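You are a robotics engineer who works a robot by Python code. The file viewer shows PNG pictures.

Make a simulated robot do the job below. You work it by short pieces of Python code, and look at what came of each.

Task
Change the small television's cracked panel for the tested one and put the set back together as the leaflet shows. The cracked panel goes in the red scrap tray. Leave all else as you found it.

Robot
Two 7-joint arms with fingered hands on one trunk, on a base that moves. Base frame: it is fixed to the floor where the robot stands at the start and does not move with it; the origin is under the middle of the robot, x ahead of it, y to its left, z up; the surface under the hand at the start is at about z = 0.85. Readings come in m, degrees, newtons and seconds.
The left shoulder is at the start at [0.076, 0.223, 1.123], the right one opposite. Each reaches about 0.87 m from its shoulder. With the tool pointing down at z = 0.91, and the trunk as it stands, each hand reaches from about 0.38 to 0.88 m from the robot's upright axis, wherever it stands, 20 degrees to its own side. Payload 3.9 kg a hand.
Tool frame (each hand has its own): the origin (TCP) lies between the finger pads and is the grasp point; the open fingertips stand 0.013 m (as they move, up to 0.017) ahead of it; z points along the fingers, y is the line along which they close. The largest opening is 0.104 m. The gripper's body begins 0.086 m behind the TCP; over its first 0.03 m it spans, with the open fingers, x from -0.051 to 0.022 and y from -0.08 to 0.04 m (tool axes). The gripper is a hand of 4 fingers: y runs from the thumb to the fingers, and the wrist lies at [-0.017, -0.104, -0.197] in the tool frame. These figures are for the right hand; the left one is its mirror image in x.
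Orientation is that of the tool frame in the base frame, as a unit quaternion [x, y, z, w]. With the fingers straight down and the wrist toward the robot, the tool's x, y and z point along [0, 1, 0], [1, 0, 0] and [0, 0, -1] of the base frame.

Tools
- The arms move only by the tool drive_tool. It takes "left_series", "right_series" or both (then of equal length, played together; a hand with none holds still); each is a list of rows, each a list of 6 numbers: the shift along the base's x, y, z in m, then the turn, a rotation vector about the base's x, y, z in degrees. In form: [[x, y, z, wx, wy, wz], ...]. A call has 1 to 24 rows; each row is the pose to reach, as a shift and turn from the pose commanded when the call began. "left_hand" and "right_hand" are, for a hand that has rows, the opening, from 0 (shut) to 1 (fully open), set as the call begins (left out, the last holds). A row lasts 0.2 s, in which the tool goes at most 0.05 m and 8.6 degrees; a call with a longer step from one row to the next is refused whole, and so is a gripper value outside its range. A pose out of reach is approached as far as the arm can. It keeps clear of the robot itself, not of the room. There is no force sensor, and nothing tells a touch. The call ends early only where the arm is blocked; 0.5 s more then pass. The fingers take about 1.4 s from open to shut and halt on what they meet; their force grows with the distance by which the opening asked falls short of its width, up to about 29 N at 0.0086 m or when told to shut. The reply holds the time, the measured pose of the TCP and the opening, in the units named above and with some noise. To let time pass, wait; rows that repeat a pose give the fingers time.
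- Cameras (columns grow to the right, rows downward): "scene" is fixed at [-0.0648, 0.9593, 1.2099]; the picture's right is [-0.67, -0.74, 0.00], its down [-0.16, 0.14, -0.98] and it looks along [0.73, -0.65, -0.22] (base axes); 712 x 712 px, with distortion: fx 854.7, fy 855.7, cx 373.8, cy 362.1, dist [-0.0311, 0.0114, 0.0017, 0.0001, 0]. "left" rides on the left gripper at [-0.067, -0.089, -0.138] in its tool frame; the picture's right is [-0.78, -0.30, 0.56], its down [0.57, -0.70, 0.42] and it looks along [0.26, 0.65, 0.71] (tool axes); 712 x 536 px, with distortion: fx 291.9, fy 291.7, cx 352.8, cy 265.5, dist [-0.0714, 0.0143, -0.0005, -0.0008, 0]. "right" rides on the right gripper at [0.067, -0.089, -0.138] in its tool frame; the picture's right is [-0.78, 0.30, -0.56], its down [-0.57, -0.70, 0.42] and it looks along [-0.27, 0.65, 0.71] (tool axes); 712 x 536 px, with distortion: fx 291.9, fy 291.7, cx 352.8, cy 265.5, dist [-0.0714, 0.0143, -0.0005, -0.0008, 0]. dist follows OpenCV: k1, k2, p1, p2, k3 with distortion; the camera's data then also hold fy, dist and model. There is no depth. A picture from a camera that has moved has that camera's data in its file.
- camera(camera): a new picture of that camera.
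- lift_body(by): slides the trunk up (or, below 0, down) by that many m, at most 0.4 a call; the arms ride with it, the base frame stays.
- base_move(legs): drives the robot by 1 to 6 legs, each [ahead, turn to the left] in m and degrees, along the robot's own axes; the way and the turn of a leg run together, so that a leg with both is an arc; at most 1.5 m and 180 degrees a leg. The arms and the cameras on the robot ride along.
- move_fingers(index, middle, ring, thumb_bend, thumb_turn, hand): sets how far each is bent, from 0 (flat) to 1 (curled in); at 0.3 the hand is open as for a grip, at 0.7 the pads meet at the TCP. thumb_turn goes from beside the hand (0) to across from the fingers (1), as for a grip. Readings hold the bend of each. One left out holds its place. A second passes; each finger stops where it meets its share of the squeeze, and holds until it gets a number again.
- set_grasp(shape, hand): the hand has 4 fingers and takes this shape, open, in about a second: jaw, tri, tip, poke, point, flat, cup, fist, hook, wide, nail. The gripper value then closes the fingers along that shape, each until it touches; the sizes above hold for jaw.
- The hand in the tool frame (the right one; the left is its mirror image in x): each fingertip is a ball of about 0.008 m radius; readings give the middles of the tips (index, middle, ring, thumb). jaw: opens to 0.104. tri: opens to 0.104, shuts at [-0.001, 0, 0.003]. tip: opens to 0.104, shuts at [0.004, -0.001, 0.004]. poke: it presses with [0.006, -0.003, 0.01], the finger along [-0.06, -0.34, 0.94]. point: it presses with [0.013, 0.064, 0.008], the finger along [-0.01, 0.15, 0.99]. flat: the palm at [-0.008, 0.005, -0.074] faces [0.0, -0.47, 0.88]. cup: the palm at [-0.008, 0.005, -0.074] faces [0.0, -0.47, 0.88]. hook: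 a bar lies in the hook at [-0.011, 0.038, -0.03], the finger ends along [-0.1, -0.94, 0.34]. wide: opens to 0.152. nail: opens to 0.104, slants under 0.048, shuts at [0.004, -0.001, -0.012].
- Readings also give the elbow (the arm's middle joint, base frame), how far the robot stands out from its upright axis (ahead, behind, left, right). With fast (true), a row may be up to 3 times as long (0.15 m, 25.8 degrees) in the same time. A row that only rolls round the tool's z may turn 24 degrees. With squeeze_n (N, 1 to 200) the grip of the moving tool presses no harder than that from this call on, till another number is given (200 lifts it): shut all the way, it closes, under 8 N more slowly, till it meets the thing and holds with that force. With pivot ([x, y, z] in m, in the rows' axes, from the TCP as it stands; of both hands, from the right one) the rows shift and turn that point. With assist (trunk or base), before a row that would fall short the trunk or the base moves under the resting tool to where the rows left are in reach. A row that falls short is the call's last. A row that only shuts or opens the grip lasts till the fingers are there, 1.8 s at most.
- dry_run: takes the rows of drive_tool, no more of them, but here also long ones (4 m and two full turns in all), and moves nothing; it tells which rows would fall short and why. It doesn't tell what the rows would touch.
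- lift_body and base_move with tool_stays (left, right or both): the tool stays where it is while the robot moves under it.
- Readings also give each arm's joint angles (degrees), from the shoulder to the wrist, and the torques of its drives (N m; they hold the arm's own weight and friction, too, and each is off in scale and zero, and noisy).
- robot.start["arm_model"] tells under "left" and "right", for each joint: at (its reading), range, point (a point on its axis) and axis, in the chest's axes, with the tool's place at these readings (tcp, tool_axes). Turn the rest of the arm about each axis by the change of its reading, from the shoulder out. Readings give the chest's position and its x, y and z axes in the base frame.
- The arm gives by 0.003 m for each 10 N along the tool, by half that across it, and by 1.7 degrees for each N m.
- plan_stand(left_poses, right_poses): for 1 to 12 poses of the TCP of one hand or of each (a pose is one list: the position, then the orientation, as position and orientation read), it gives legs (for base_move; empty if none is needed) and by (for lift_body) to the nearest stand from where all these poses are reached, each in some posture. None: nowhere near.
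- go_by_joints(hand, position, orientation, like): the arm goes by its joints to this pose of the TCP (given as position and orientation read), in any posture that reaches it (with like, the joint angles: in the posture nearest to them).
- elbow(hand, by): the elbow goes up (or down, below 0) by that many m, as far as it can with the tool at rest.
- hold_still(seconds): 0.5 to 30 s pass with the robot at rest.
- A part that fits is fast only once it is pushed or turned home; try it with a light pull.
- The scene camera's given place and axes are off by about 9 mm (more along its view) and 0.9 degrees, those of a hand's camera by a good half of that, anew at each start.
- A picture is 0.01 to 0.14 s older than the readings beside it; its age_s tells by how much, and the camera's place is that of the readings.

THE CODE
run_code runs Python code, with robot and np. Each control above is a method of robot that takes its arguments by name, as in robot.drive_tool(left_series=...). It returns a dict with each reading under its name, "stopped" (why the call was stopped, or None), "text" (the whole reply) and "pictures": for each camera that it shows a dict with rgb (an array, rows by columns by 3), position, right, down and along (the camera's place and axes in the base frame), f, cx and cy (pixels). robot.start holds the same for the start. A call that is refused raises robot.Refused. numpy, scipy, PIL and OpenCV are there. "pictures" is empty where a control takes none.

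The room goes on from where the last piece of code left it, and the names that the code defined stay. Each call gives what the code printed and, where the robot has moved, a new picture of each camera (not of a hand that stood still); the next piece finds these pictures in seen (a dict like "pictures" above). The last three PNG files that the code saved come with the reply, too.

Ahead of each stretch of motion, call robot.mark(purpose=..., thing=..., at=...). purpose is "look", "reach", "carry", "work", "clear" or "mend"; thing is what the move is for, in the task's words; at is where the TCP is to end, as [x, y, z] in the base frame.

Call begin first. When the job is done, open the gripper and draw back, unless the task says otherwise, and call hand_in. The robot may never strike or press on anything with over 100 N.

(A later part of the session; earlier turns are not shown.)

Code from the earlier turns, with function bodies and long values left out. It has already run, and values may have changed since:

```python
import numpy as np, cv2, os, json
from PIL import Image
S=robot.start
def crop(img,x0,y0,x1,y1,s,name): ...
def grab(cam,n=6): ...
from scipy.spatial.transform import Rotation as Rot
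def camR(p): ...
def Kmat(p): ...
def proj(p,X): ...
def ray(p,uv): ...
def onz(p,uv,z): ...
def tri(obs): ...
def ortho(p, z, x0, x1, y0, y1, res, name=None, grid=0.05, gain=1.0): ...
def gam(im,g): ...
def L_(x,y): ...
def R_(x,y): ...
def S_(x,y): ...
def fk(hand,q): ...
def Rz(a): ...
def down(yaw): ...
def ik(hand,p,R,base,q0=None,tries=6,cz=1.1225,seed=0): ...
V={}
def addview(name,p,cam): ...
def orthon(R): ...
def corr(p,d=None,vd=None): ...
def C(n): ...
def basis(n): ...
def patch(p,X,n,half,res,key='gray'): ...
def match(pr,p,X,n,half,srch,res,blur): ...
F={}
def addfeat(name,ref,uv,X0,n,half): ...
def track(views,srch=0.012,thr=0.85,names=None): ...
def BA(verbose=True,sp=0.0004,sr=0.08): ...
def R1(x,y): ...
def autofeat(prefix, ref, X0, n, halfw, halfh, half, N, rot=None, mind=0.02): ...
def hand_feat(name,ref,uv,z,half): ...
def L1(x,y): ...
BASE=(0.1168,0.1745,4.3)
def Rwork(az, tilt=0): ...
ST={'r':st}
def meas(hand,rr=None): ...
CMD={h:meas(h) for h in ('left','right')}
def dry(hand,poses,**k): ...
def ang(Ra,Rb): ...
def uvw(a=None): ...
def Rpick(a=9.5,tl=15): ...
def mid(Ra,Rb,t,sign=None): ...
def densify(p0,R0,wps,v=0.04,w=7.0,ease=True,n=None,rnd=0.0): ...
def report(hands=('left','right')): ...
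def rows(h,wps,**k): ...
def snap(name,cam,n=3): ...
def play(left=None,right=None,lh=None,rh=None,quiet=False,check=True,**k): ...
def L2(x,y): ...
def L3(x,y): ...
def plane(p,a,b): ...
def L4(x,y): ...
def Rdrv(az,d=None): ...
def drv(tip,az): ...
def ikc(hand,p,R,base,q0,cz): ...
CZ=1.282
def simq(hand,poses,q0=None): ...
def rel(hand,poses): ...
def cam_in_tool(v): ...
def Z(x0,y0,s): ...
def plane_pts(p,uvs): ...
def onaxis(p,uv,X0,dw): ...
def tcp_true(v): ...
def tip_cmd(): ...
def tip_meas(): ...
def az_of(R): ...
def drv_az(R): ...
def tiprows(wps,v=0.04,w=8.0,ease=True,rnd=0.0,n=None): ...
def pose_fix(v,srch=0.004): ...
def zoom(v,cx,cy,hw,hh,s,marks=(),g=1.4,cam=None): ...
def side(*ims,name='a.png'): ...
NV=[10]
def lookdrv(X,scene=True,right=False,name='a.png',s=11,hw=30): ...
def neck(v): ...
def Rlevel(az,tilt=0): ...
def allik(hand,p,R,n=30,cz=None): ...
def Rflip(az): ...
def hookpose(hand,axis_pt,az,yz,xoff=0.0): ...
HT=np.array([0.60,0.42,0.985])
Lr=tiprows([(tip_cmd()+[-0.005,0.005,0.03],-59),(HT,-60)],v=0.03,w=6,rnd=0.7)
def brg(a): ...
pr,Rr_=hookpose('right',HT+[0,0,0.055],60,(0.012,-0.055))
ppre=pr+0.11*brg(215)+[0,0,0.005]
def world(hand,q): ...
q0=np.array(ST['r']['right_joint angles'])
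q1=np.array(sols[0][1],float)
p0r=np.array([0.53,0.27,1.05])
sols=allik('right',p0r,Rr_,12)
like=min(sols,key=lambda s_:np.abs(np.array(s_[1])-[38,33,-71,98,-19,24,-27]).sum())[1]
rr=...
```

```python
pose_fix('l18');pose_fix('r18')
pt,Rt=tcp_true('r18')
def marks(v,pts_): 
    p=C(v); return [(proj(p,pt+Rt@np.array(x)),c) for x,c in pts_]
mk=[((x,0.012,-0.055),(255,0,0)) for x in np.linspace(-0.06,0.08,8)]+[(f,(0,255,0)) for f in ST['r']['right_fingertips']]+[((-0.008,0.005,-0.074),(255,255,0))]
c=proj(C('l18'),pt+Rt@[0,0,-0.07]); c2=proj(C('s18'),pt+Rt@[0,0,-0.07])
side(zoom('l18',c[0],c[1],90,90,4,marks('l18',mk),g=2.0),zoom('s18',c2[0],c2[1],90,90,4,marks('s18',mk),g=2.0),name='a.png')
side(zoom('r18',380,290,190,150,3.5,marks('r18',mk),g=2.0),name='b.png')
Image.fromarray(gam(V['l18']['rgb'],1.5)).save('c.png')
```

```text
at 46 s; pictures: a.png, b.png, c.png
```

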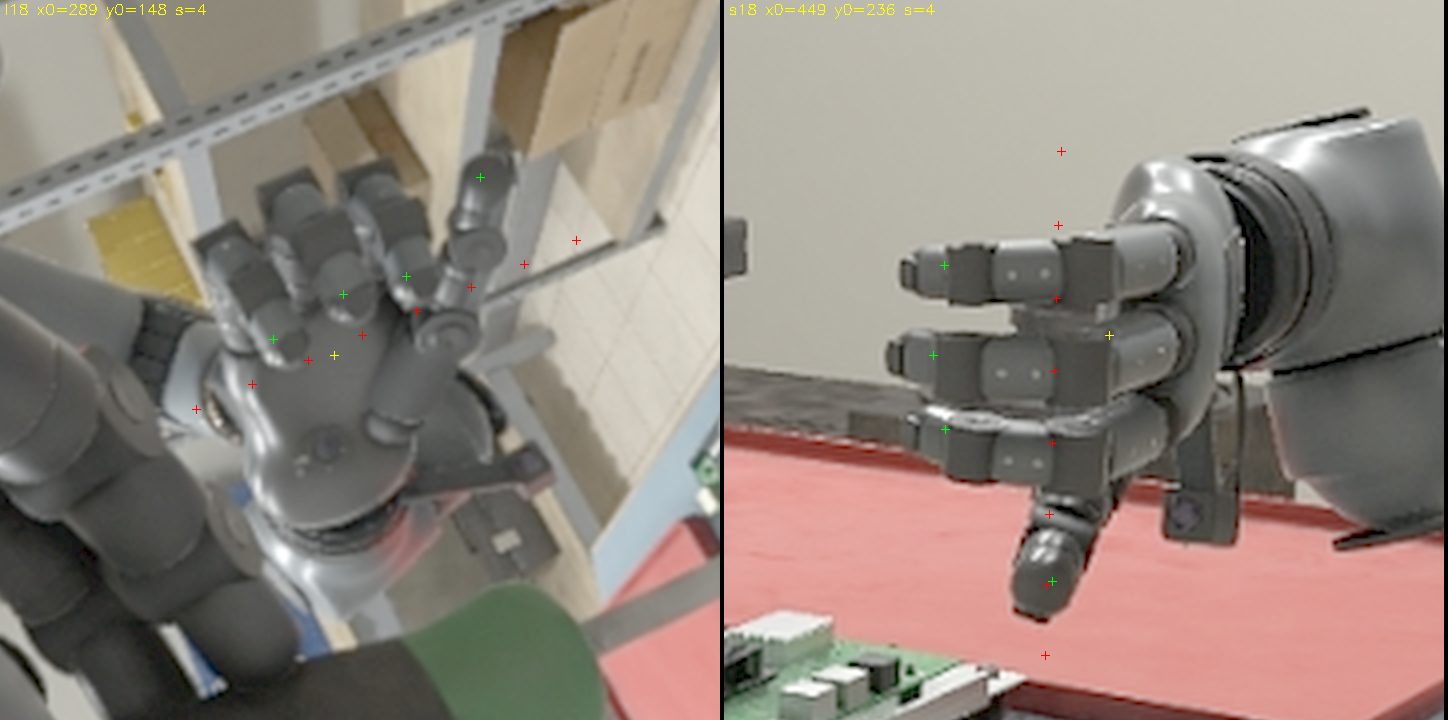

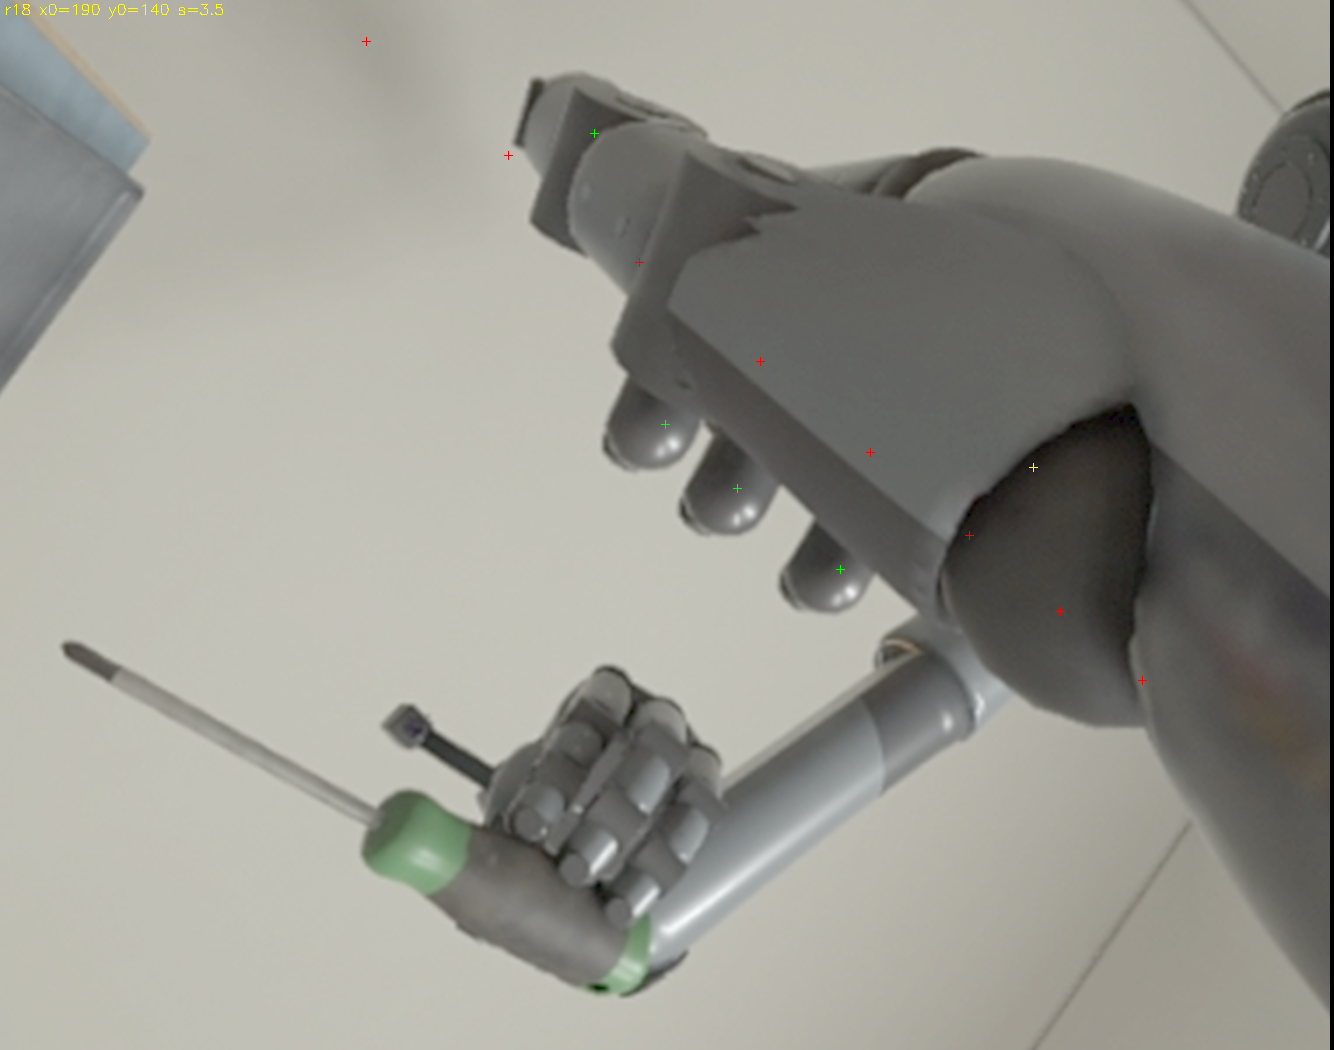

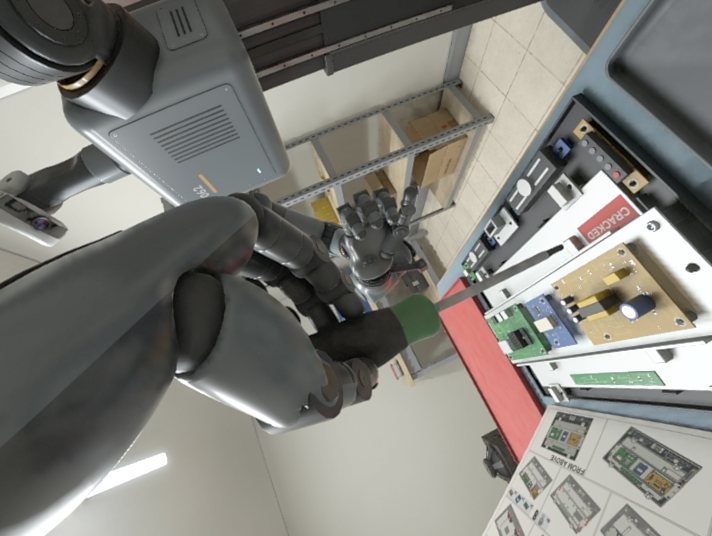

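```python
p_,R_0=np.array(S['left_position']),Rot.from_quat(S['left_orientation']).as_matrix()
sc=C('s0'); z0=Z(310,0,4)
def onplane(p,uv,X0,n):
    d=ray(p,uv)[0]; return p['position']+d*((X0-p['position'])@n)/(d@n)
for nm,xy,xt in [('ringMCP',(1020,392),0.033),('ringPIP',(948,580),0.034),('ringDIP',(935,700),0.034),('ringtip',(932,775),0.035),('idxPIP',(1135,610),-0.012),('idxDIP',(1110,718),-0.012),('idxtip',(1092,778),-0.012),('thMCP',(1395,513),0.0),('thIP',(1425,678),0.0),('thtip',(1442,782),0.0),('thbase',(1355,315),-0.005)]:
    print(nm,np.round(R_0.T@(onplane(sc,z0(xy[0]-804,xy[1]),p_+R_0@[xt,0,0],R_0[:,0])-p_),4))
pt,Rt=tcp_true('r18'); zl=Z(289,148,4); zs=Z(449,236,4)
for nm,a,b in [('midPIP',(292,205),(1085,370)),('midDIP',(325,258),(975,365)),('idxPIP',(372,190),(1080,452)),('ringPIP',(222,262),(1088,275))]:
    Xx,e=tri([(C('l18'),zl(*a)),(sc,zs(b[0]-724,b[1]))]); print(nm,np.round(Rt.T@(Xx-pt),4),e)
side(zoom('r18',300,370,100,65,7,g=1.5),name='a.png'); side(zoom('s18',335,340,30,70,7,g=1.5),zoom('l18',500,280,85,60,5,g=1.6),name='b.png')
```

```text
ringMCP [ 0.033   0.0317 -0.0781]
ringPIP [ 0.034   0.0552 -0.0401]
ringDIP [ 0.034   0.0604 -0.0145]
ringtip [0.035  0.0607 0.0018]
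idxPIP [-0.012   0.0444 -0.0337]
idxDIP [-0.012   0.053  -0.0098]
idxtip [-0.012   0.0593  0.0037]
thMCP [ 0.     -0.0451 -0.0507]
thIP [ 0.     -0.0536 -0.0178]
thtip [ 0.     -0.0585  0.003 ]
thbase [-0.005  -0.0292 -0.0909]
midPIP [-0.0091  0.0621 -0.042 ] [array([-0.2,  0.1]), array([-0. ,  0.2])]
midDIP [-0.0096  0.0473 -0.0177] [array([ 0.3, -0.1]), array([ 0. , -0.3])]
idxPIP [ 0.0149  0.0562 -0.0436] [array([-1.2,  0.6]), array([-0.3,  1.5])]
ringPIP [-0.0339  0.0542 -0.0454] [array([ 0.8, -0.5]), array([ 0.1, -1.1])]
at 46 s; pictures: a.png, b.png
```

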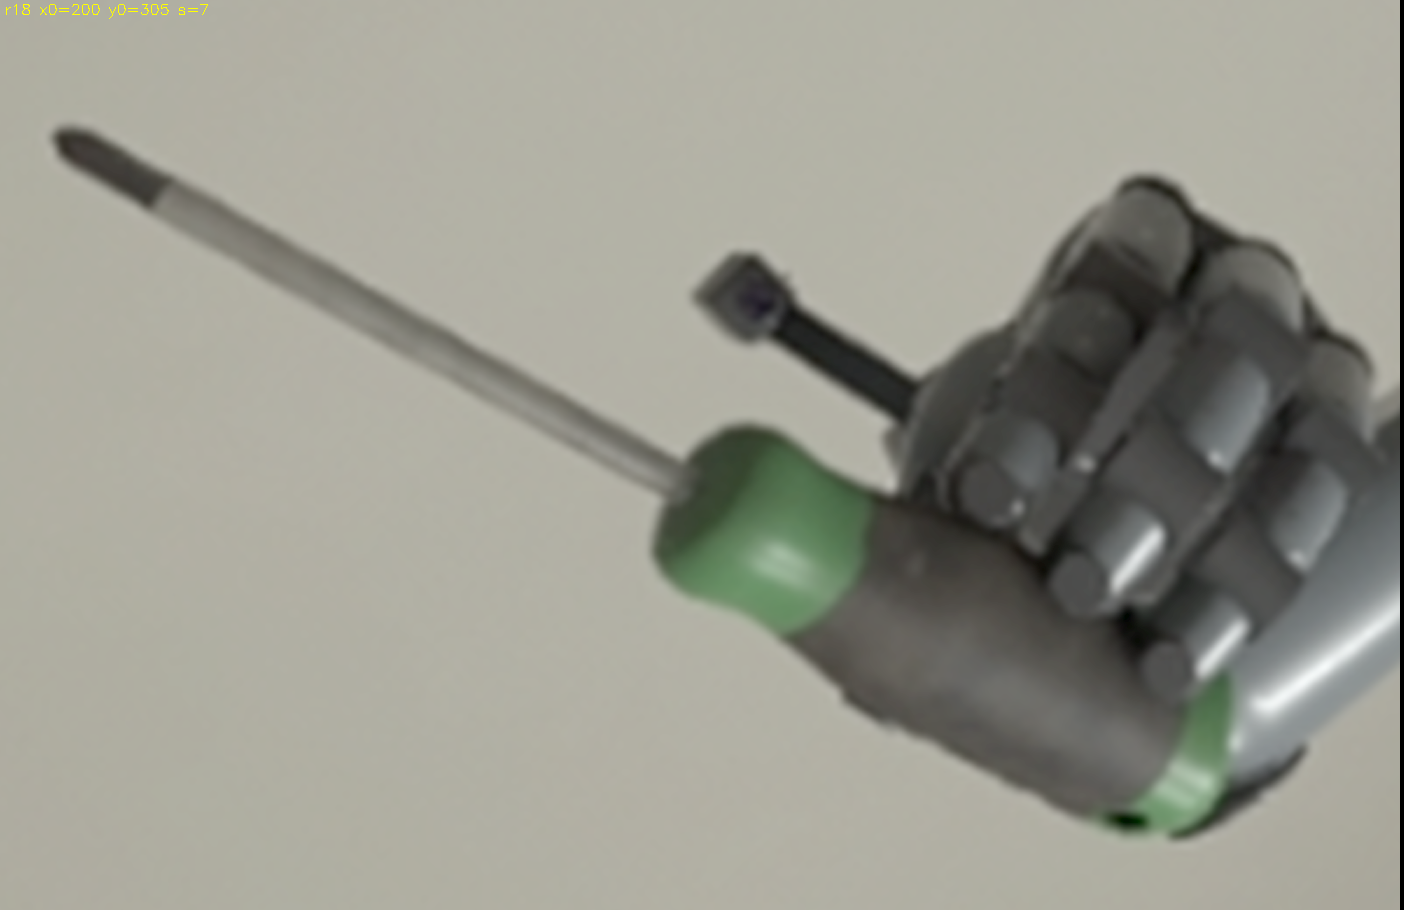

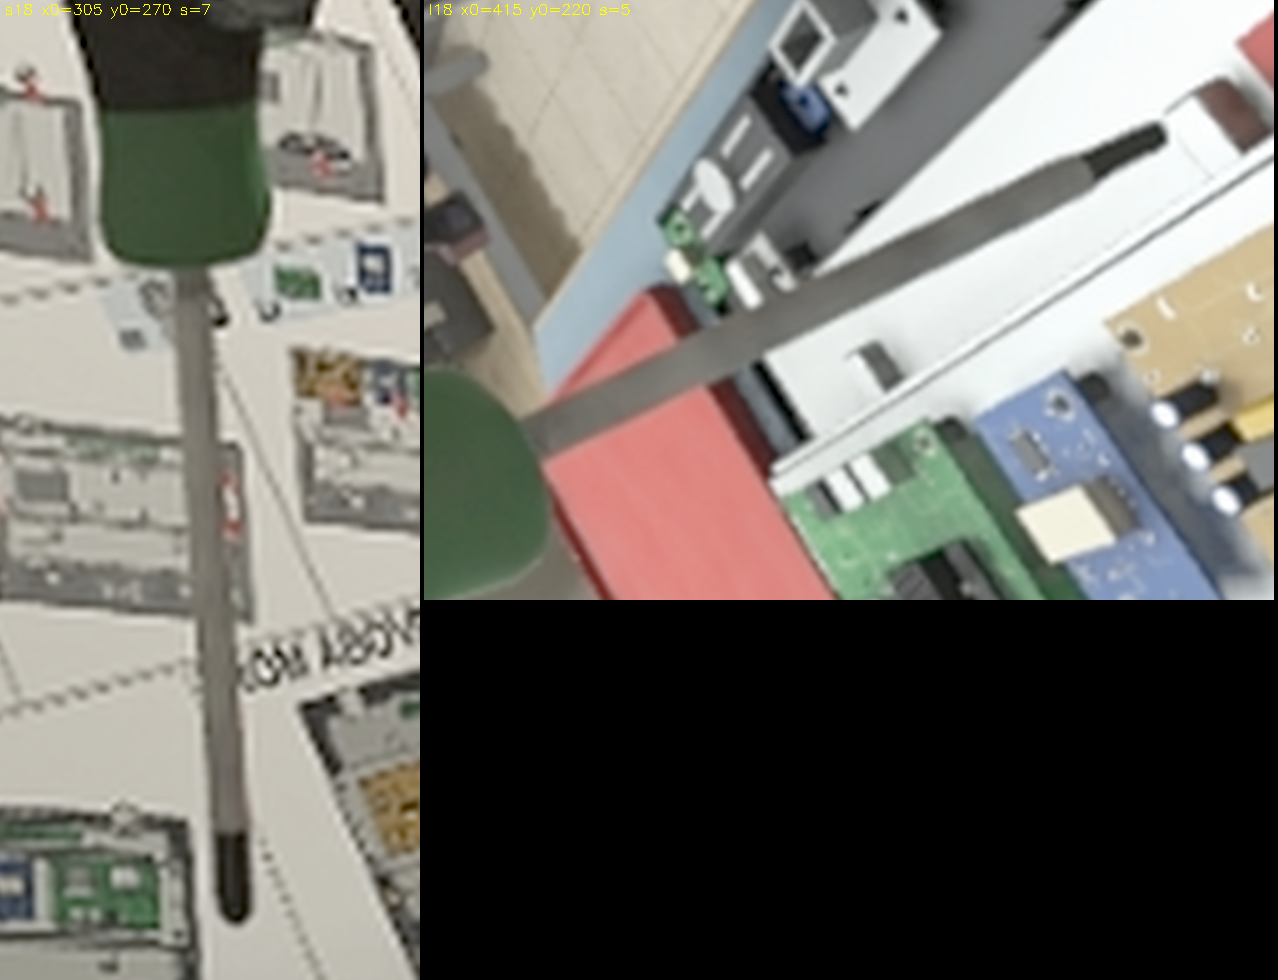

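```python
zr=Z(200,305,7); zs=Z(305,270,7); zl=Z(415,220,5)
tw,e=tri([(C('r18'),zr(58,136)),(sc,zs(236,921)),(C('l18'),zl(1165-424,131))]); print(tw,e)
nw,e=tri([(C('r18'),zr(678,484)),(sc,zs(192,258))]); print(nw,e,np.linalg.norm(nw-tw))
dw=(tw-nw)/np.linalg.norm(tw-nw); print(dw)
def Rabout(xw,az):
    x=np.array(xw,float); z=brg(az); z=z-x*(z@x); z/=np.linalg.norm(z); return np.c_[x,np.cross(z,x),z]
Rr_=Rabout(dw,60); Sp=tw-dw*0.050; pr=Sp-Rr_@[0,0,0.0025]; print(pr)
rr=robot.set_grasp(shape='jaw',hand='right'); ST['r']=rr
Rr=rows('right',[(pr-0.07*Rr_[:,2],Rr_,0.04),(pr-0.02*Rr_[:,2],Rr_,0.02)],rnd=1.0)
rr=play(right=Rr,rh=0.30); print(rr['right_fingertips'])
snap('r19','right');snap('l19','left');snap('s19','scene'); print(neck('l19'),pose_fix('r19'),pose_fix('l19'))
```

```text
[0.60002522 0.41287915 0.98233891] [array([-0.1, -0.1]), array([-0.2,  0.1]), array([-0.6,  0.2])]
[0.59982652 0.41841542 1.08391806] [array([0.4, 0.2]), array([-0.1,  0.4])] 0.10173009651237071
[ 0.00195315 -0.05442116 -0.99851616]
[0.598676   0.41343912 1.03238006]
right p [0.5875 0.3978 1.0334] err mm [-1.2  1.6  0.1] deg [-0.1  -0.15  0.18] w 0.0312 q [37.0, 28.0, -63.7, 86.8, -34.6, 32.9, -13.1] tq [13.14, 0.76, 7.77, 4.95, 0.27, 0.16, 0.04]
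t 48.6 stopped None chest [0.117, 0.1736, 1.2824]
[[0.0089, 0.0229, 0.004], [-0.0114, 0.0223, 0.0046], [-0.0309, 0.0242, 0.0004], [0.0001, -0.0224, 0.0023]]
(array([416.44, 318.08]), np.float64(1646.5)) (0, None) (40, np.float64(0.0872293780983))
at 49 s; pictures: scene, right
```

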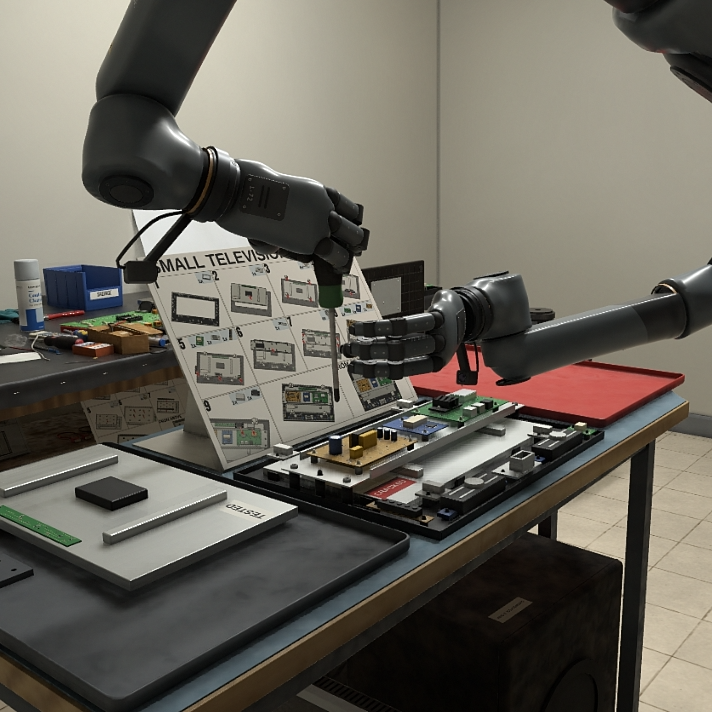

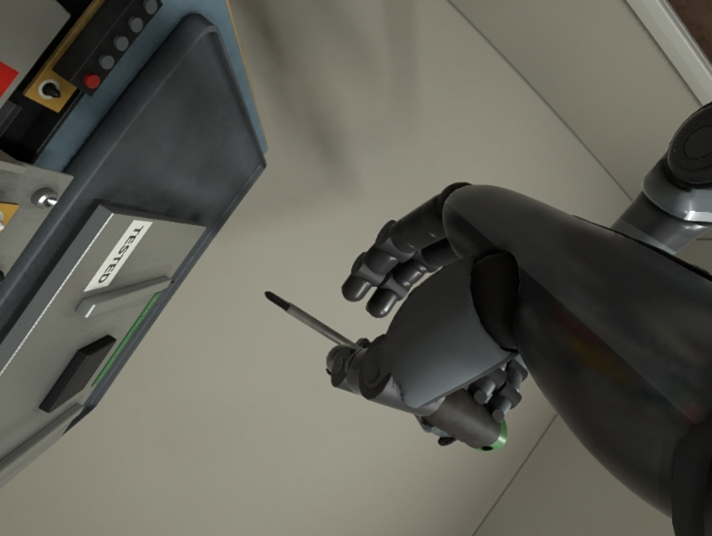

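```python
pt,Rt=meas('right')
mk=[(f,(0,255,0)) for f in ST['r']['right_fingertips']]
def shaftmarks(v): return [(proj(C(v),tw-dw*t_),(255,0,0)) for t_ in(0,0.03,0.05,0.07,0.1)]
c=proj(C('l19'),Sp); c2=proj(sc,Sp); c3=proj(C('r19'),Sp)
side(zoom('s19',c2[0]+10,c2[1],40,55,7,marks('s19',mk)+shaftmarks('s19'),g=2.0),zoom('l19',c[0],c[1],70,55,7,marks('l19',mk)+shaftmarks('l19'),g=2.0),name='a.png')
side(zoom('r19',c3[0],c3[1]-20,90,70,6,marks('r19',mk)+shaftmarks('r19'),g=1.8),name='b.png')
print(Rt.T@(Sp-pt))
```

```text
[ 0.00019323 -0.00189158  0.0216556 ]
at 49 s; pictures: a.png, b.png
```

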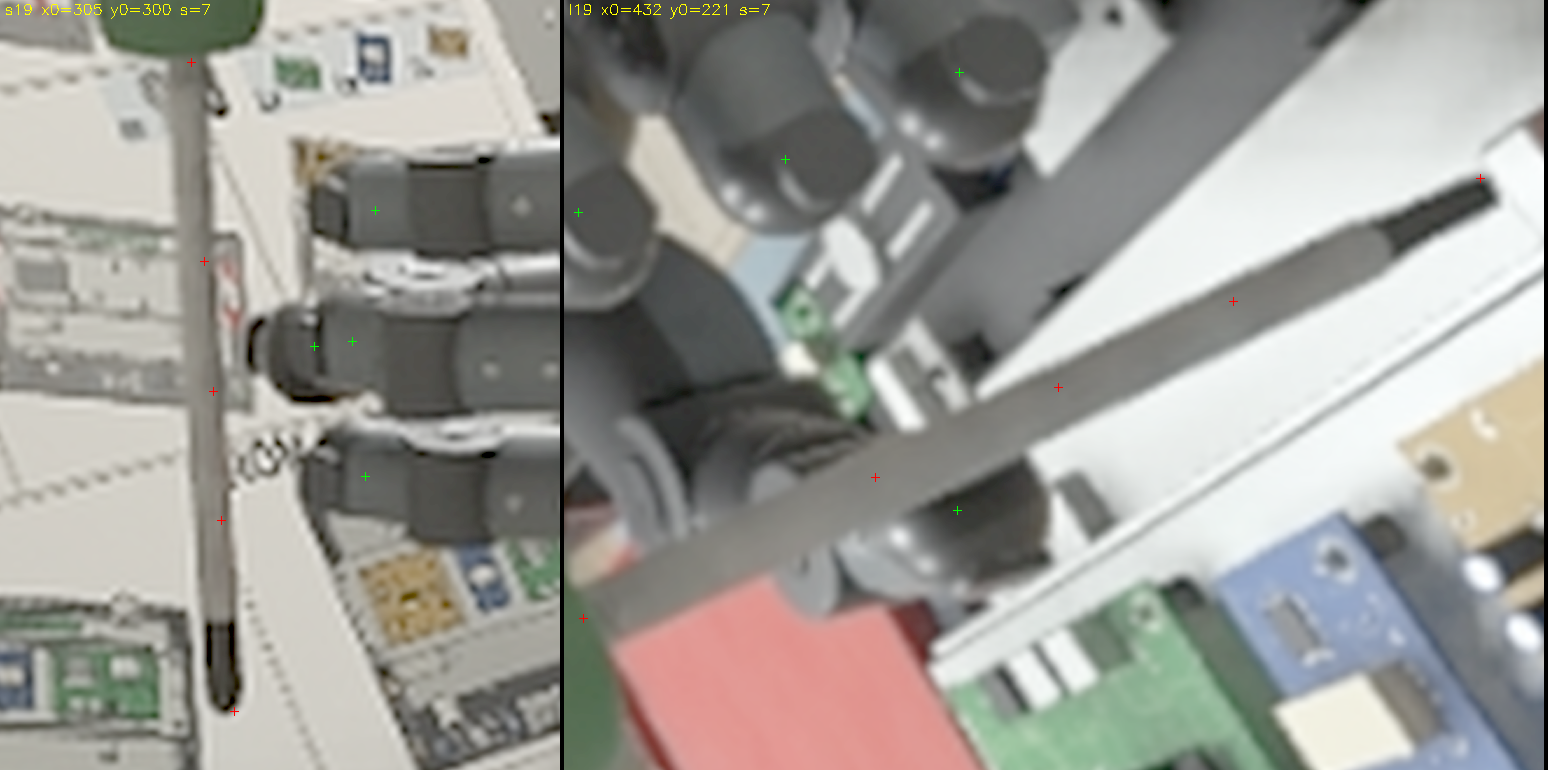

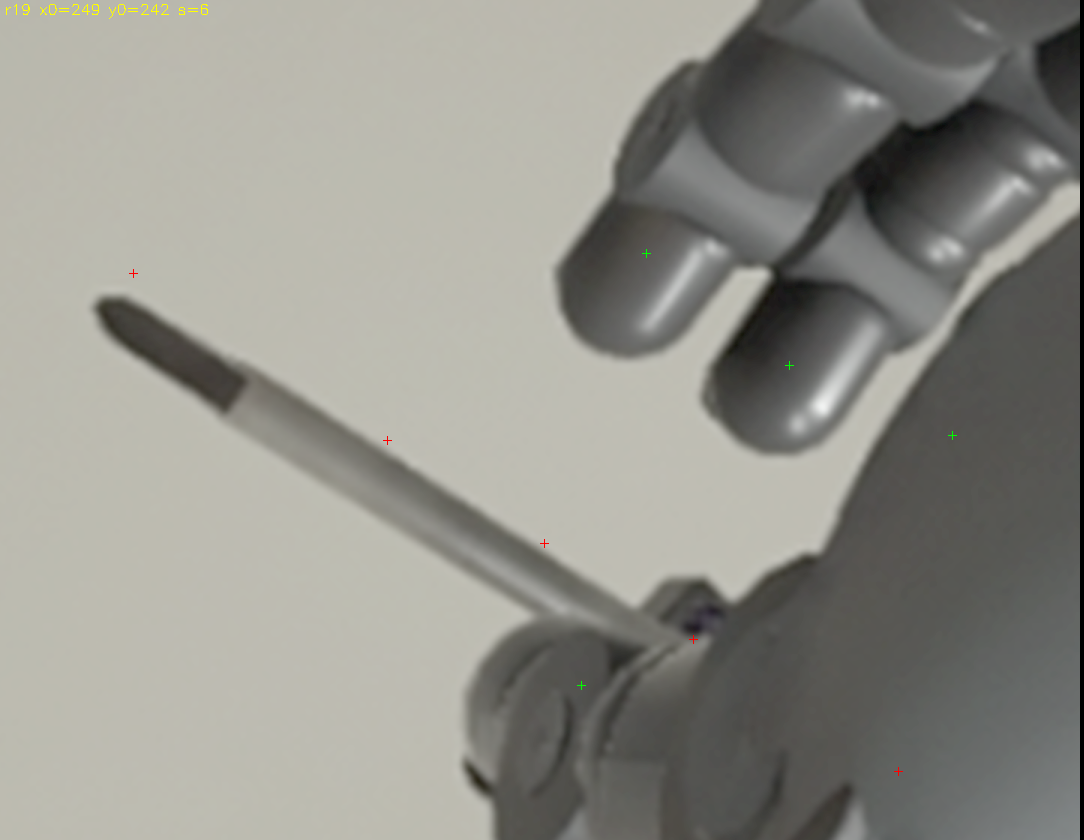

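```python
pc,Rc=CMD['right']
rr=play(right=rows('right',[(pc+Rc@[0,-0.001,0.0200],Rc,0.008)]),quiet=True)
rr=play(right=[CMD['right']],rh=0.0,squeeze_n=10); print(rr['right_fingertips'],rr['left_fingertips'])
snap('r20','right');snap('l20','left');snap('s20','scene'); print(neck('l20'))
pt,Rt=meas('right'); mk=[(f,(0,255,0)) for f in ST['r']['right_fingertips']]
c=proj(C('l20'),Sp); c2=proj(sc,Sp); c3=proj(C('r20'),Sp)
side(zoom('s20',c2[0]+10,c2[1],40,55,7,marks('s20',mk)+shaftmarks('s20'),g=2.0),zoom('l20',c[0],c[1],70,55,7,marks('l20',mk)+shaftmarks('l20'),g=2.0),name='a.png')
side(zoom('r20',c3[0],c3[1]-20,90,70,6,marks('r20',mk)+shaftmarks('r20'),g=1.8),name='b.png')
```

```text
right p [0.6006 0.413  1.0317] err mm [ 1.1  0.1 -0.7] deg [-0.14 -0.08  0.13] w 0.0007 q [39.0, 24.7, -63.9, 82.2, -33.9, 33.6, -13.7] tq [14.65, 0.1, 7.59, 4.64, 0.36, 0.17, -0.06]
t 51.8 stopped None chest [0.1172, 0.1738, 1.2824]
[[0.007, 0.0041, 0.0051], [-0.0112, 0.0083, 0.0026], [-0.0304, 0.0067, 0.0005], [0.0, -0.0123, 0.003]] [[-0.0083, 0.0158, 0.0029], [0.0114, 0.0195, 0.0039], [0.0305, 0.0141, -0.0002], [-0.0009, -0.0213, 0.0022]]
(array([416.57, 318.53]), np.float64(1601.375))
at 52 s; pictures: scene, right, a.png, b.png
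```

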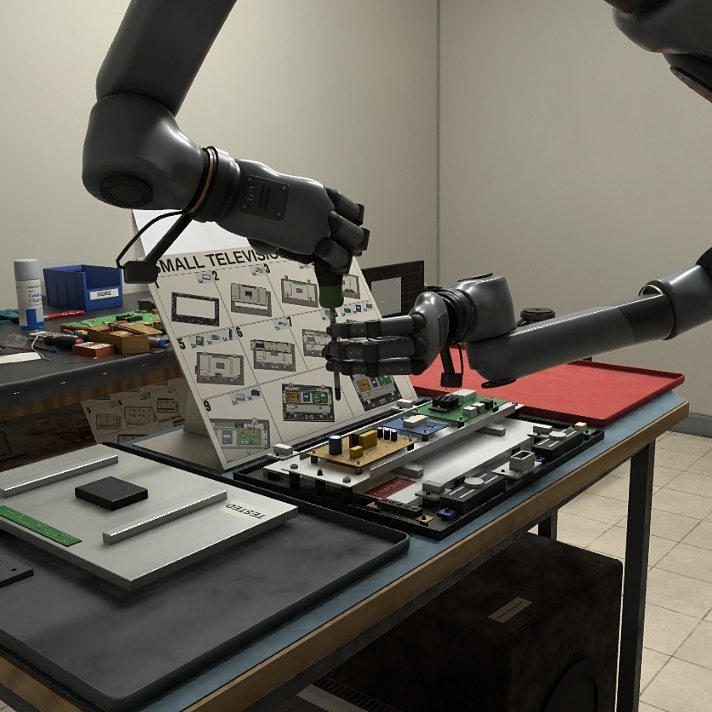

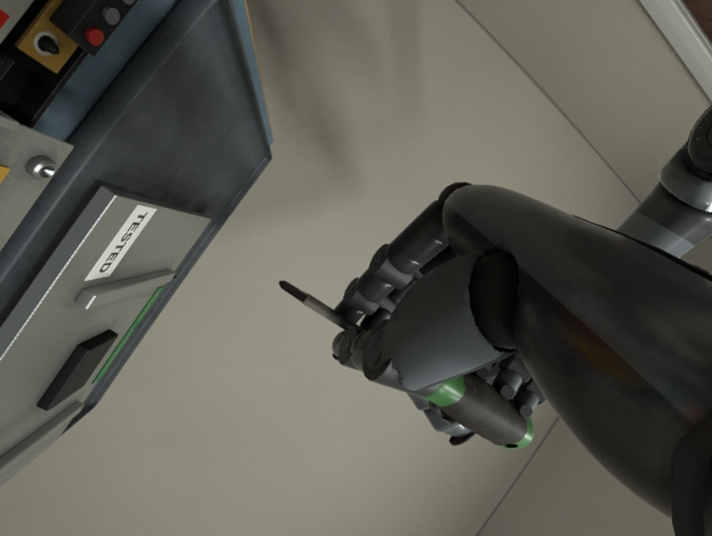

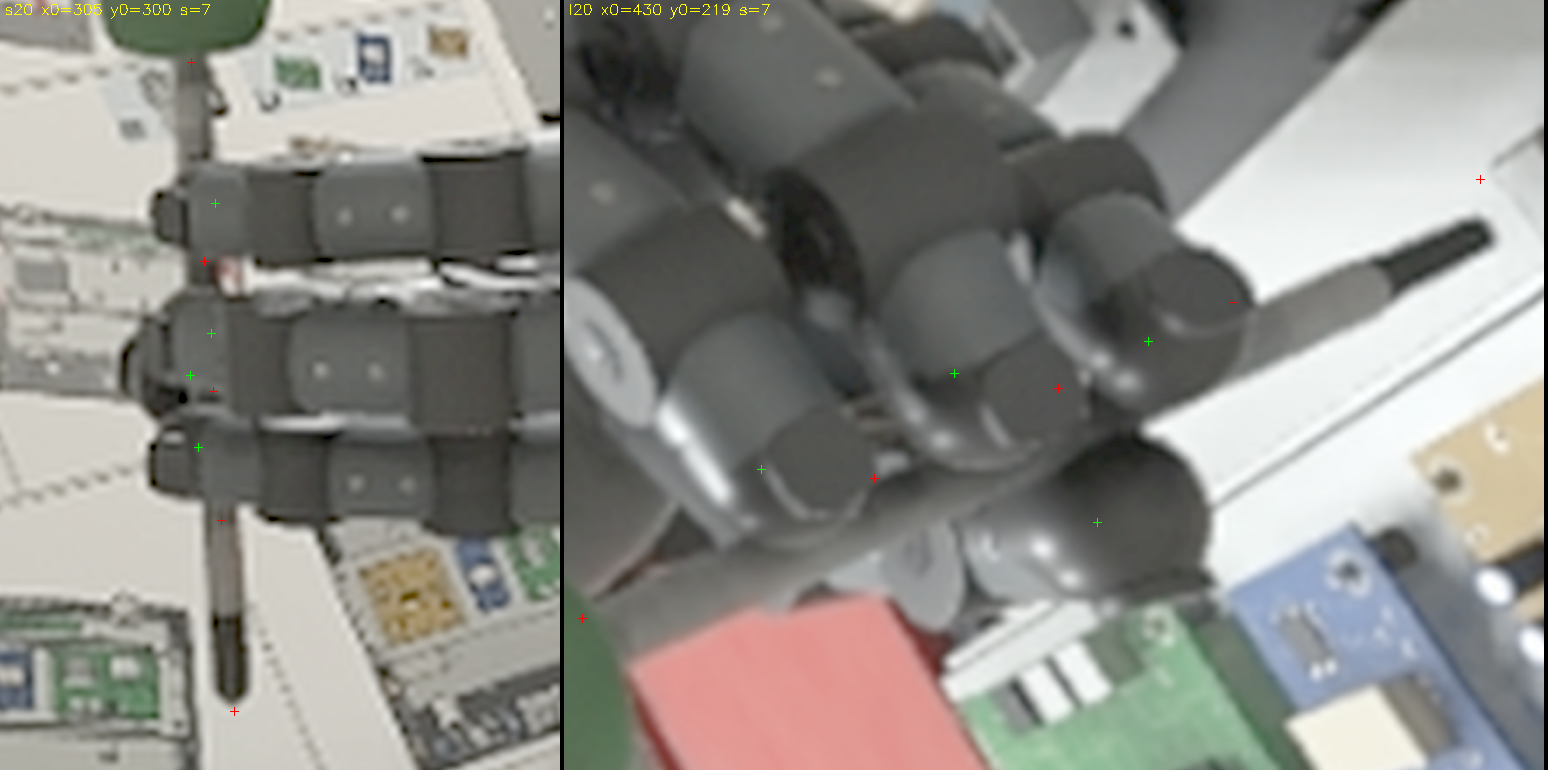

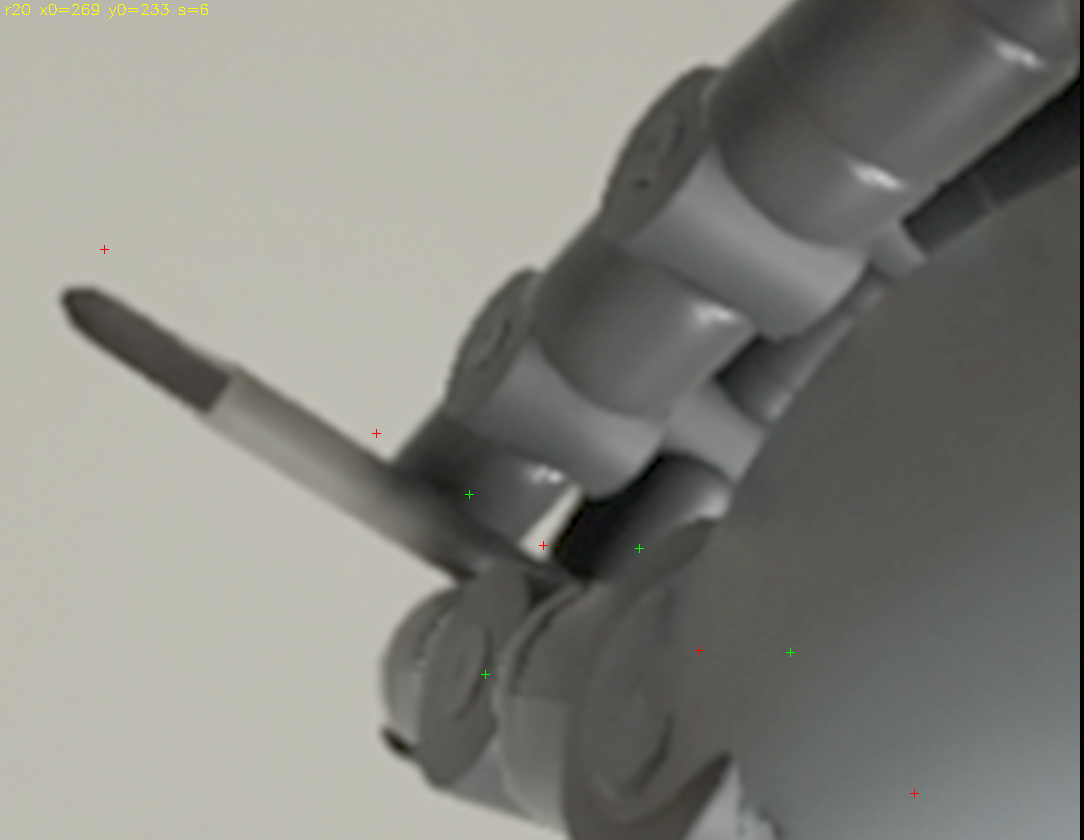

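```python
rr=play([CMD['left']],lh=0.55); print(rr['right_fingertips'],rr['left_fingertips'],rr['right_width'])
snap('r21','right');snap('l21','left');snap('s21','scene'); print(neck('l21'),pose_fix('l21'))
side(zoom('s21',335,320,60,100,5,shaftmarks('s21'),g=2.2),zoom('r21',420,370,150,100,3,g=1.8),name='a.png')
```

```text
left p [0.5942 0.4326 1.1387] err mm [1.9 2.7 0.3] deg [-0.19 -0.06  0.06] w 0.0554 q [121.5, 77.5, -144.7, 90.7, -163.9, -83.0, 161.3] tq [13.35, -1.32, 6.08, -3.59, 0.62, -0.49, 0.12]
t 53.4 stopped None chest [0.1172, 0.1738, 1.2824]
[[0.007, 0.0041, 0.0051], [-0.0115, 0.0059, 0.003], [-0.03, 0.0063, 0.0005], [-0.0001, -0.0106, 0.0031]] [[-0.0098, 0.0354, 0.0042], [0.0115, 0.0358, 0.0041], [0.0325, 0.0362, 0.0002], [-0.0001, -0.0381, 0.0037]] 0.0
(array([420.37, 324.74]), np.float64(1577.5625)) (39, np.float64(0.07971976577550777))
at 53 s; pictures: scene, left, a.png
```

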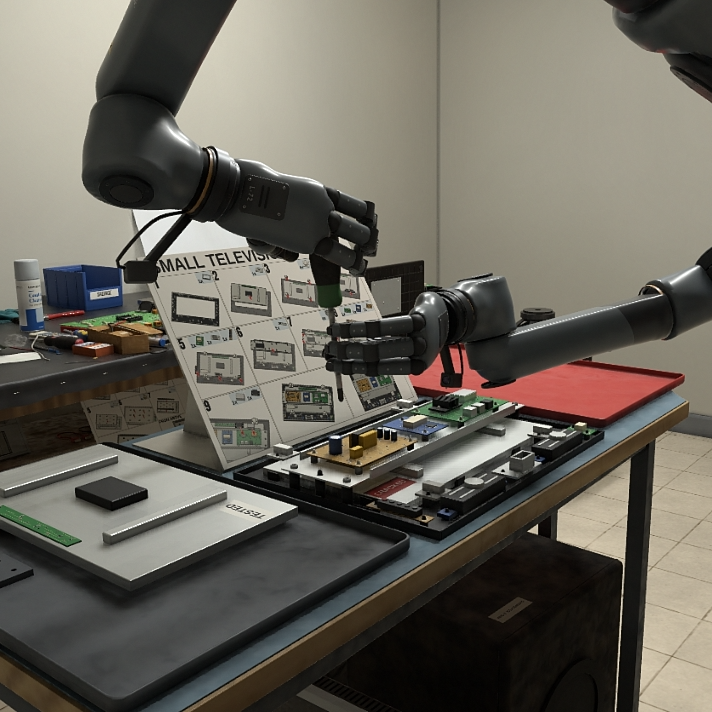

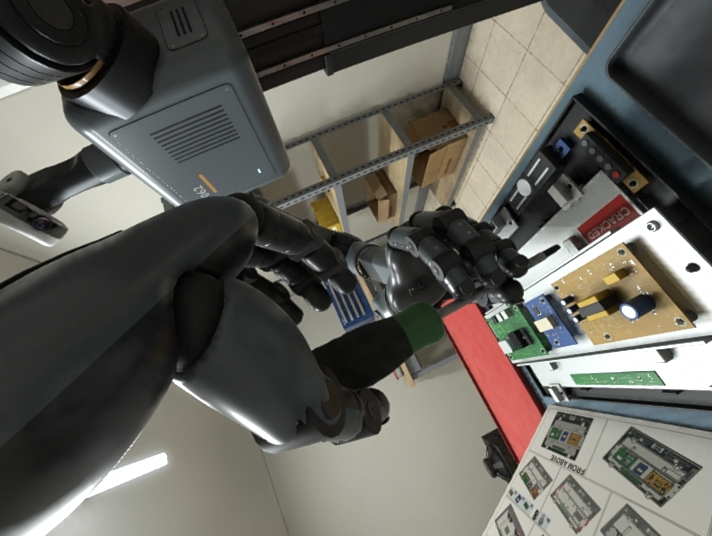

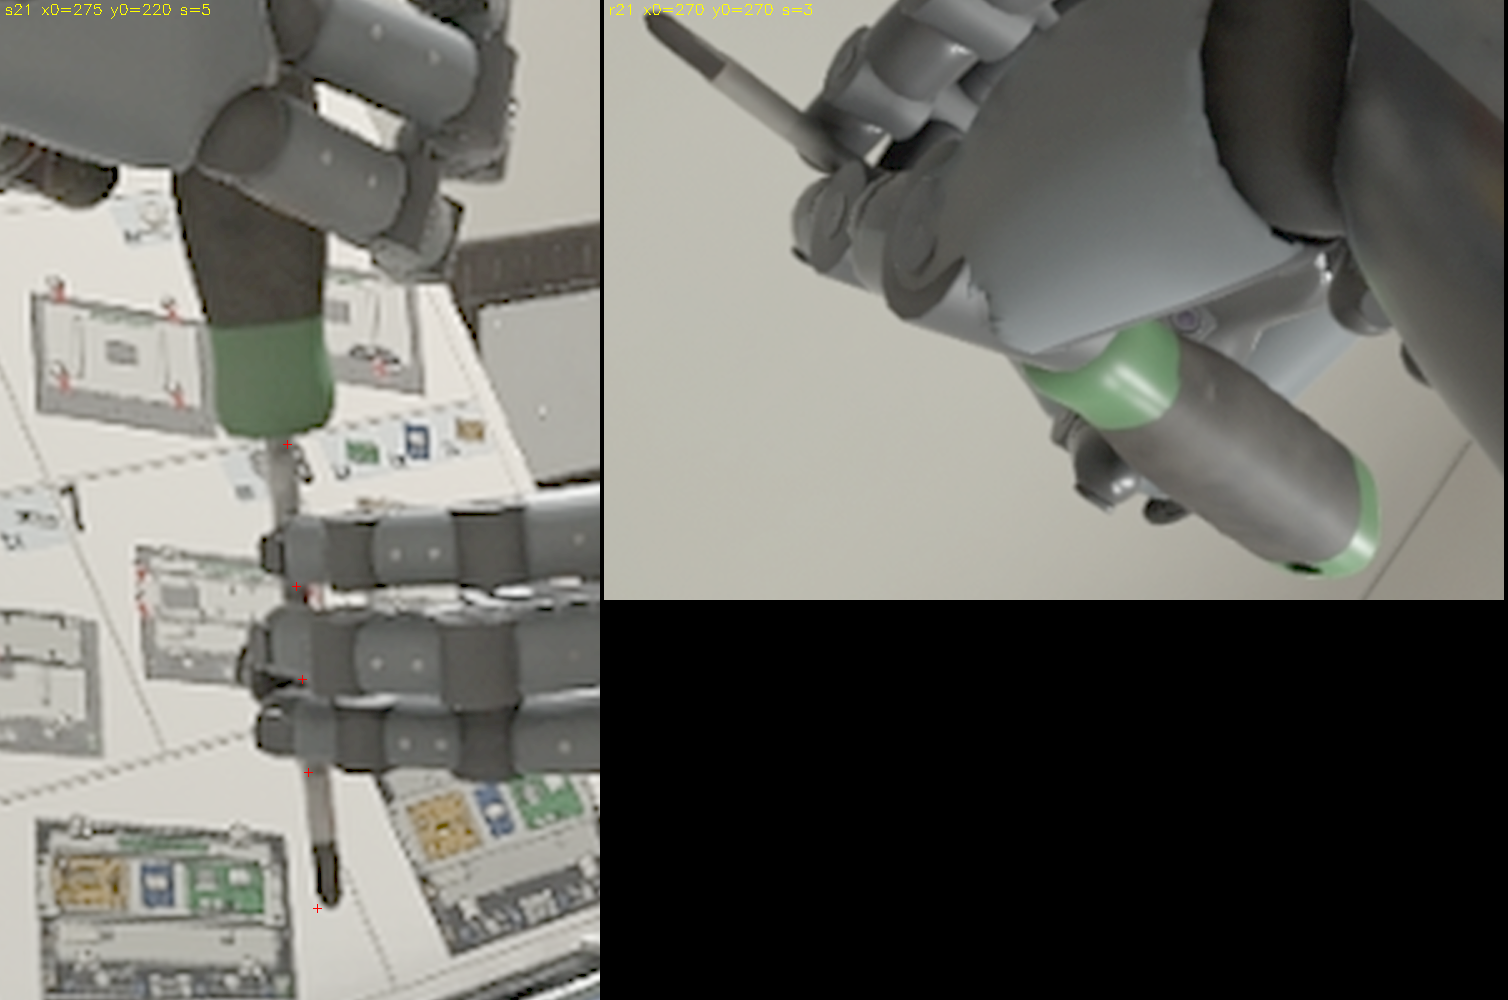

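```python
for v in ('r18','r19','r20','r21'): print(v,track([v],0.012,0.8))
for v in ('l14','l17'): print(v,len([k for k in F if v in F[k]['obs']]))
BA(True,sp=0.0008,sr=0.12); sc=C('s0')
side(zoom('l21',470,300,110,70,6,g=1.8),name='a.png')
```

```text
r18 {'r18': 10}
r19 {'r19': 4}
r20 {'r20': 4}
r21 {'r21': 4}
l14 70
l17 43
scene [ -1.5  -6.  -15.6] [ 0.14 -0.04 -0.73] sd [1.  0.9 1. ] [0.05 0.06 0.05]
left [ 2.4 -5.8 15. ] [ 0.15 -0.51  0.1 ] sd [0.4 0.3 0.3] [0.05 0.04 0.04]
right [-0.3 -1.  11.5] [0.43 0.42 0.25] sd [0.6 0.4 0.5] [0.06 0.05 0.05]
s0 86 med px 0.07 
l0 110 med px 0.09 (array([-0.7, -0.2,  0.5]), array([-0.03, -0.01,  0.09]))
r0 60 med px 0.09 (array([ 0.6,  0.1, -1.8]), array([-0.08,  0.13,  0.01]))
l1 67 med px 0.09 (array([0.6, 0.4, 0.7]), array([-0.05,  0.  , -0.01]))
r1 74 med px 0.07 (array([ 0.4,  0.5, -1. ]), array([-0.  ,  0.04,  0.01]))
l2 13 med px 0.12 (array([-0.1,  0.5,  0.1]), array([ 0.02, -0.01, -0.09]))
r2 59 med px 0.07 (array([ 1. ,  0.1, -0.1]), array([ 0.05, -0.  , -0.03]))
l3 6 med px 0.16 (array([ 0.2,  0.4, -0.4]), array([ 0.05, -0.02, -0.  ]))
l4 6 med px 0.13 (array([ 0.7, -0.6, -0.6]), array([-0.02, -0.01,  0.01]))
l6 12 med px 0.20 (array([ 0.7, -1.2,  0.3]), array([-0.13, -0.01,  0.13]))
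l7 75 med px 0.12 (array([-0.6, -0.3, -0. ]), array([-0.05, -0.05,  0.06]))
r7 89 med px 0.05 (array([-0.7, -0.2,  0.6]), array([ 0.02,  0.03, -0.01]))
l11 35 med px 0.24 (array([-0. ,  1.4,  0.6]), array([ 0.05, -0.  , -0.06]))
r11 88 med px 0.05 (array([-0.7, -0.2,  0.8]), array([ 0.03,  0.03, -0.02]))
l12 31 med px 0.19 (array([ 0.4,  0.3, -0.3]), array([-0.02, -0.01,  0.07]))
r12 88 med px 0.05 (array([-0.6, -0.2,  0.7]), array([ 0.02,  0.04, -0.  ]))
l13 34 med px 0.15 (array([0.1, 0.2, 0.9]), array([ 0.02, -0.06, -0.04]))
r13 86 med px 0.05 (array([-0. ,  0.3, -0.1]), array([ 0.04, -0.01,  0.02]))
l14 70 med px 0.08 (array([-0. ,  0.5, -0.7]), array([-0.06, -0.05,  0.1 ]))
r14 86 med px 0.05 (array([0. , 0.3, 0. ]), array([ 0.03, -0.  ,  0.02]))
l15 7 med px 0.04 (array([-0.4, -0.1, -0. ]), array([-0.06,  0.04, -0.03]))
r15 79 med px 0.04 (array([0.1, 0.4, 0.1]), array([0.03, 0.01, 0.01]))
l16 36 med px 0.12 (array([0.8, 0.9, 0.7]), array([-0.04, -0.01, -0.05]))
r16 87 med px 0.05 (array([-0.5,  0.3,  0.7]), array([ 0.02, -0.08,  0.04]))
l17 43 med px 0.12 (array([-0.4, -0.7,  0.2]), array([ 0.01,  0.04, -0.03]))
r18 10 med px 0.15 (array([ 0.2, -0.9,  0.3]), array([-0.09, -0.09, -0.06]))
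l18 43 med px 0.12 (array([-0.4, -0.5, -0.4]), array([ 0.1 ,  0.05, -0.04]))
r19 4 med px 0.26 (array([ 0.6, -0.6,  0.1]), array([ 0.01, -0.08, -0.02]))
l19 40 med px 0.08 (array([-0.5, -0.5, -0.5]), array([ 0.11,  0.03, -0.04]))
r20 4 med px 0.10 (array([-0.2,  0. ,  0. ]), array([-0.01,  0.01,  0.03]))
r21 4 med px 0.17 (array([-0.4,  0.1,  0.1]), array([-0.03,  0.  ,  0.01]))
l21 39 med px 0.11 (array([-0.4, -0.6, -0.4]), array([ 0.11,  0.03, -0.05]))
at 53 s; pictures: a.png
```

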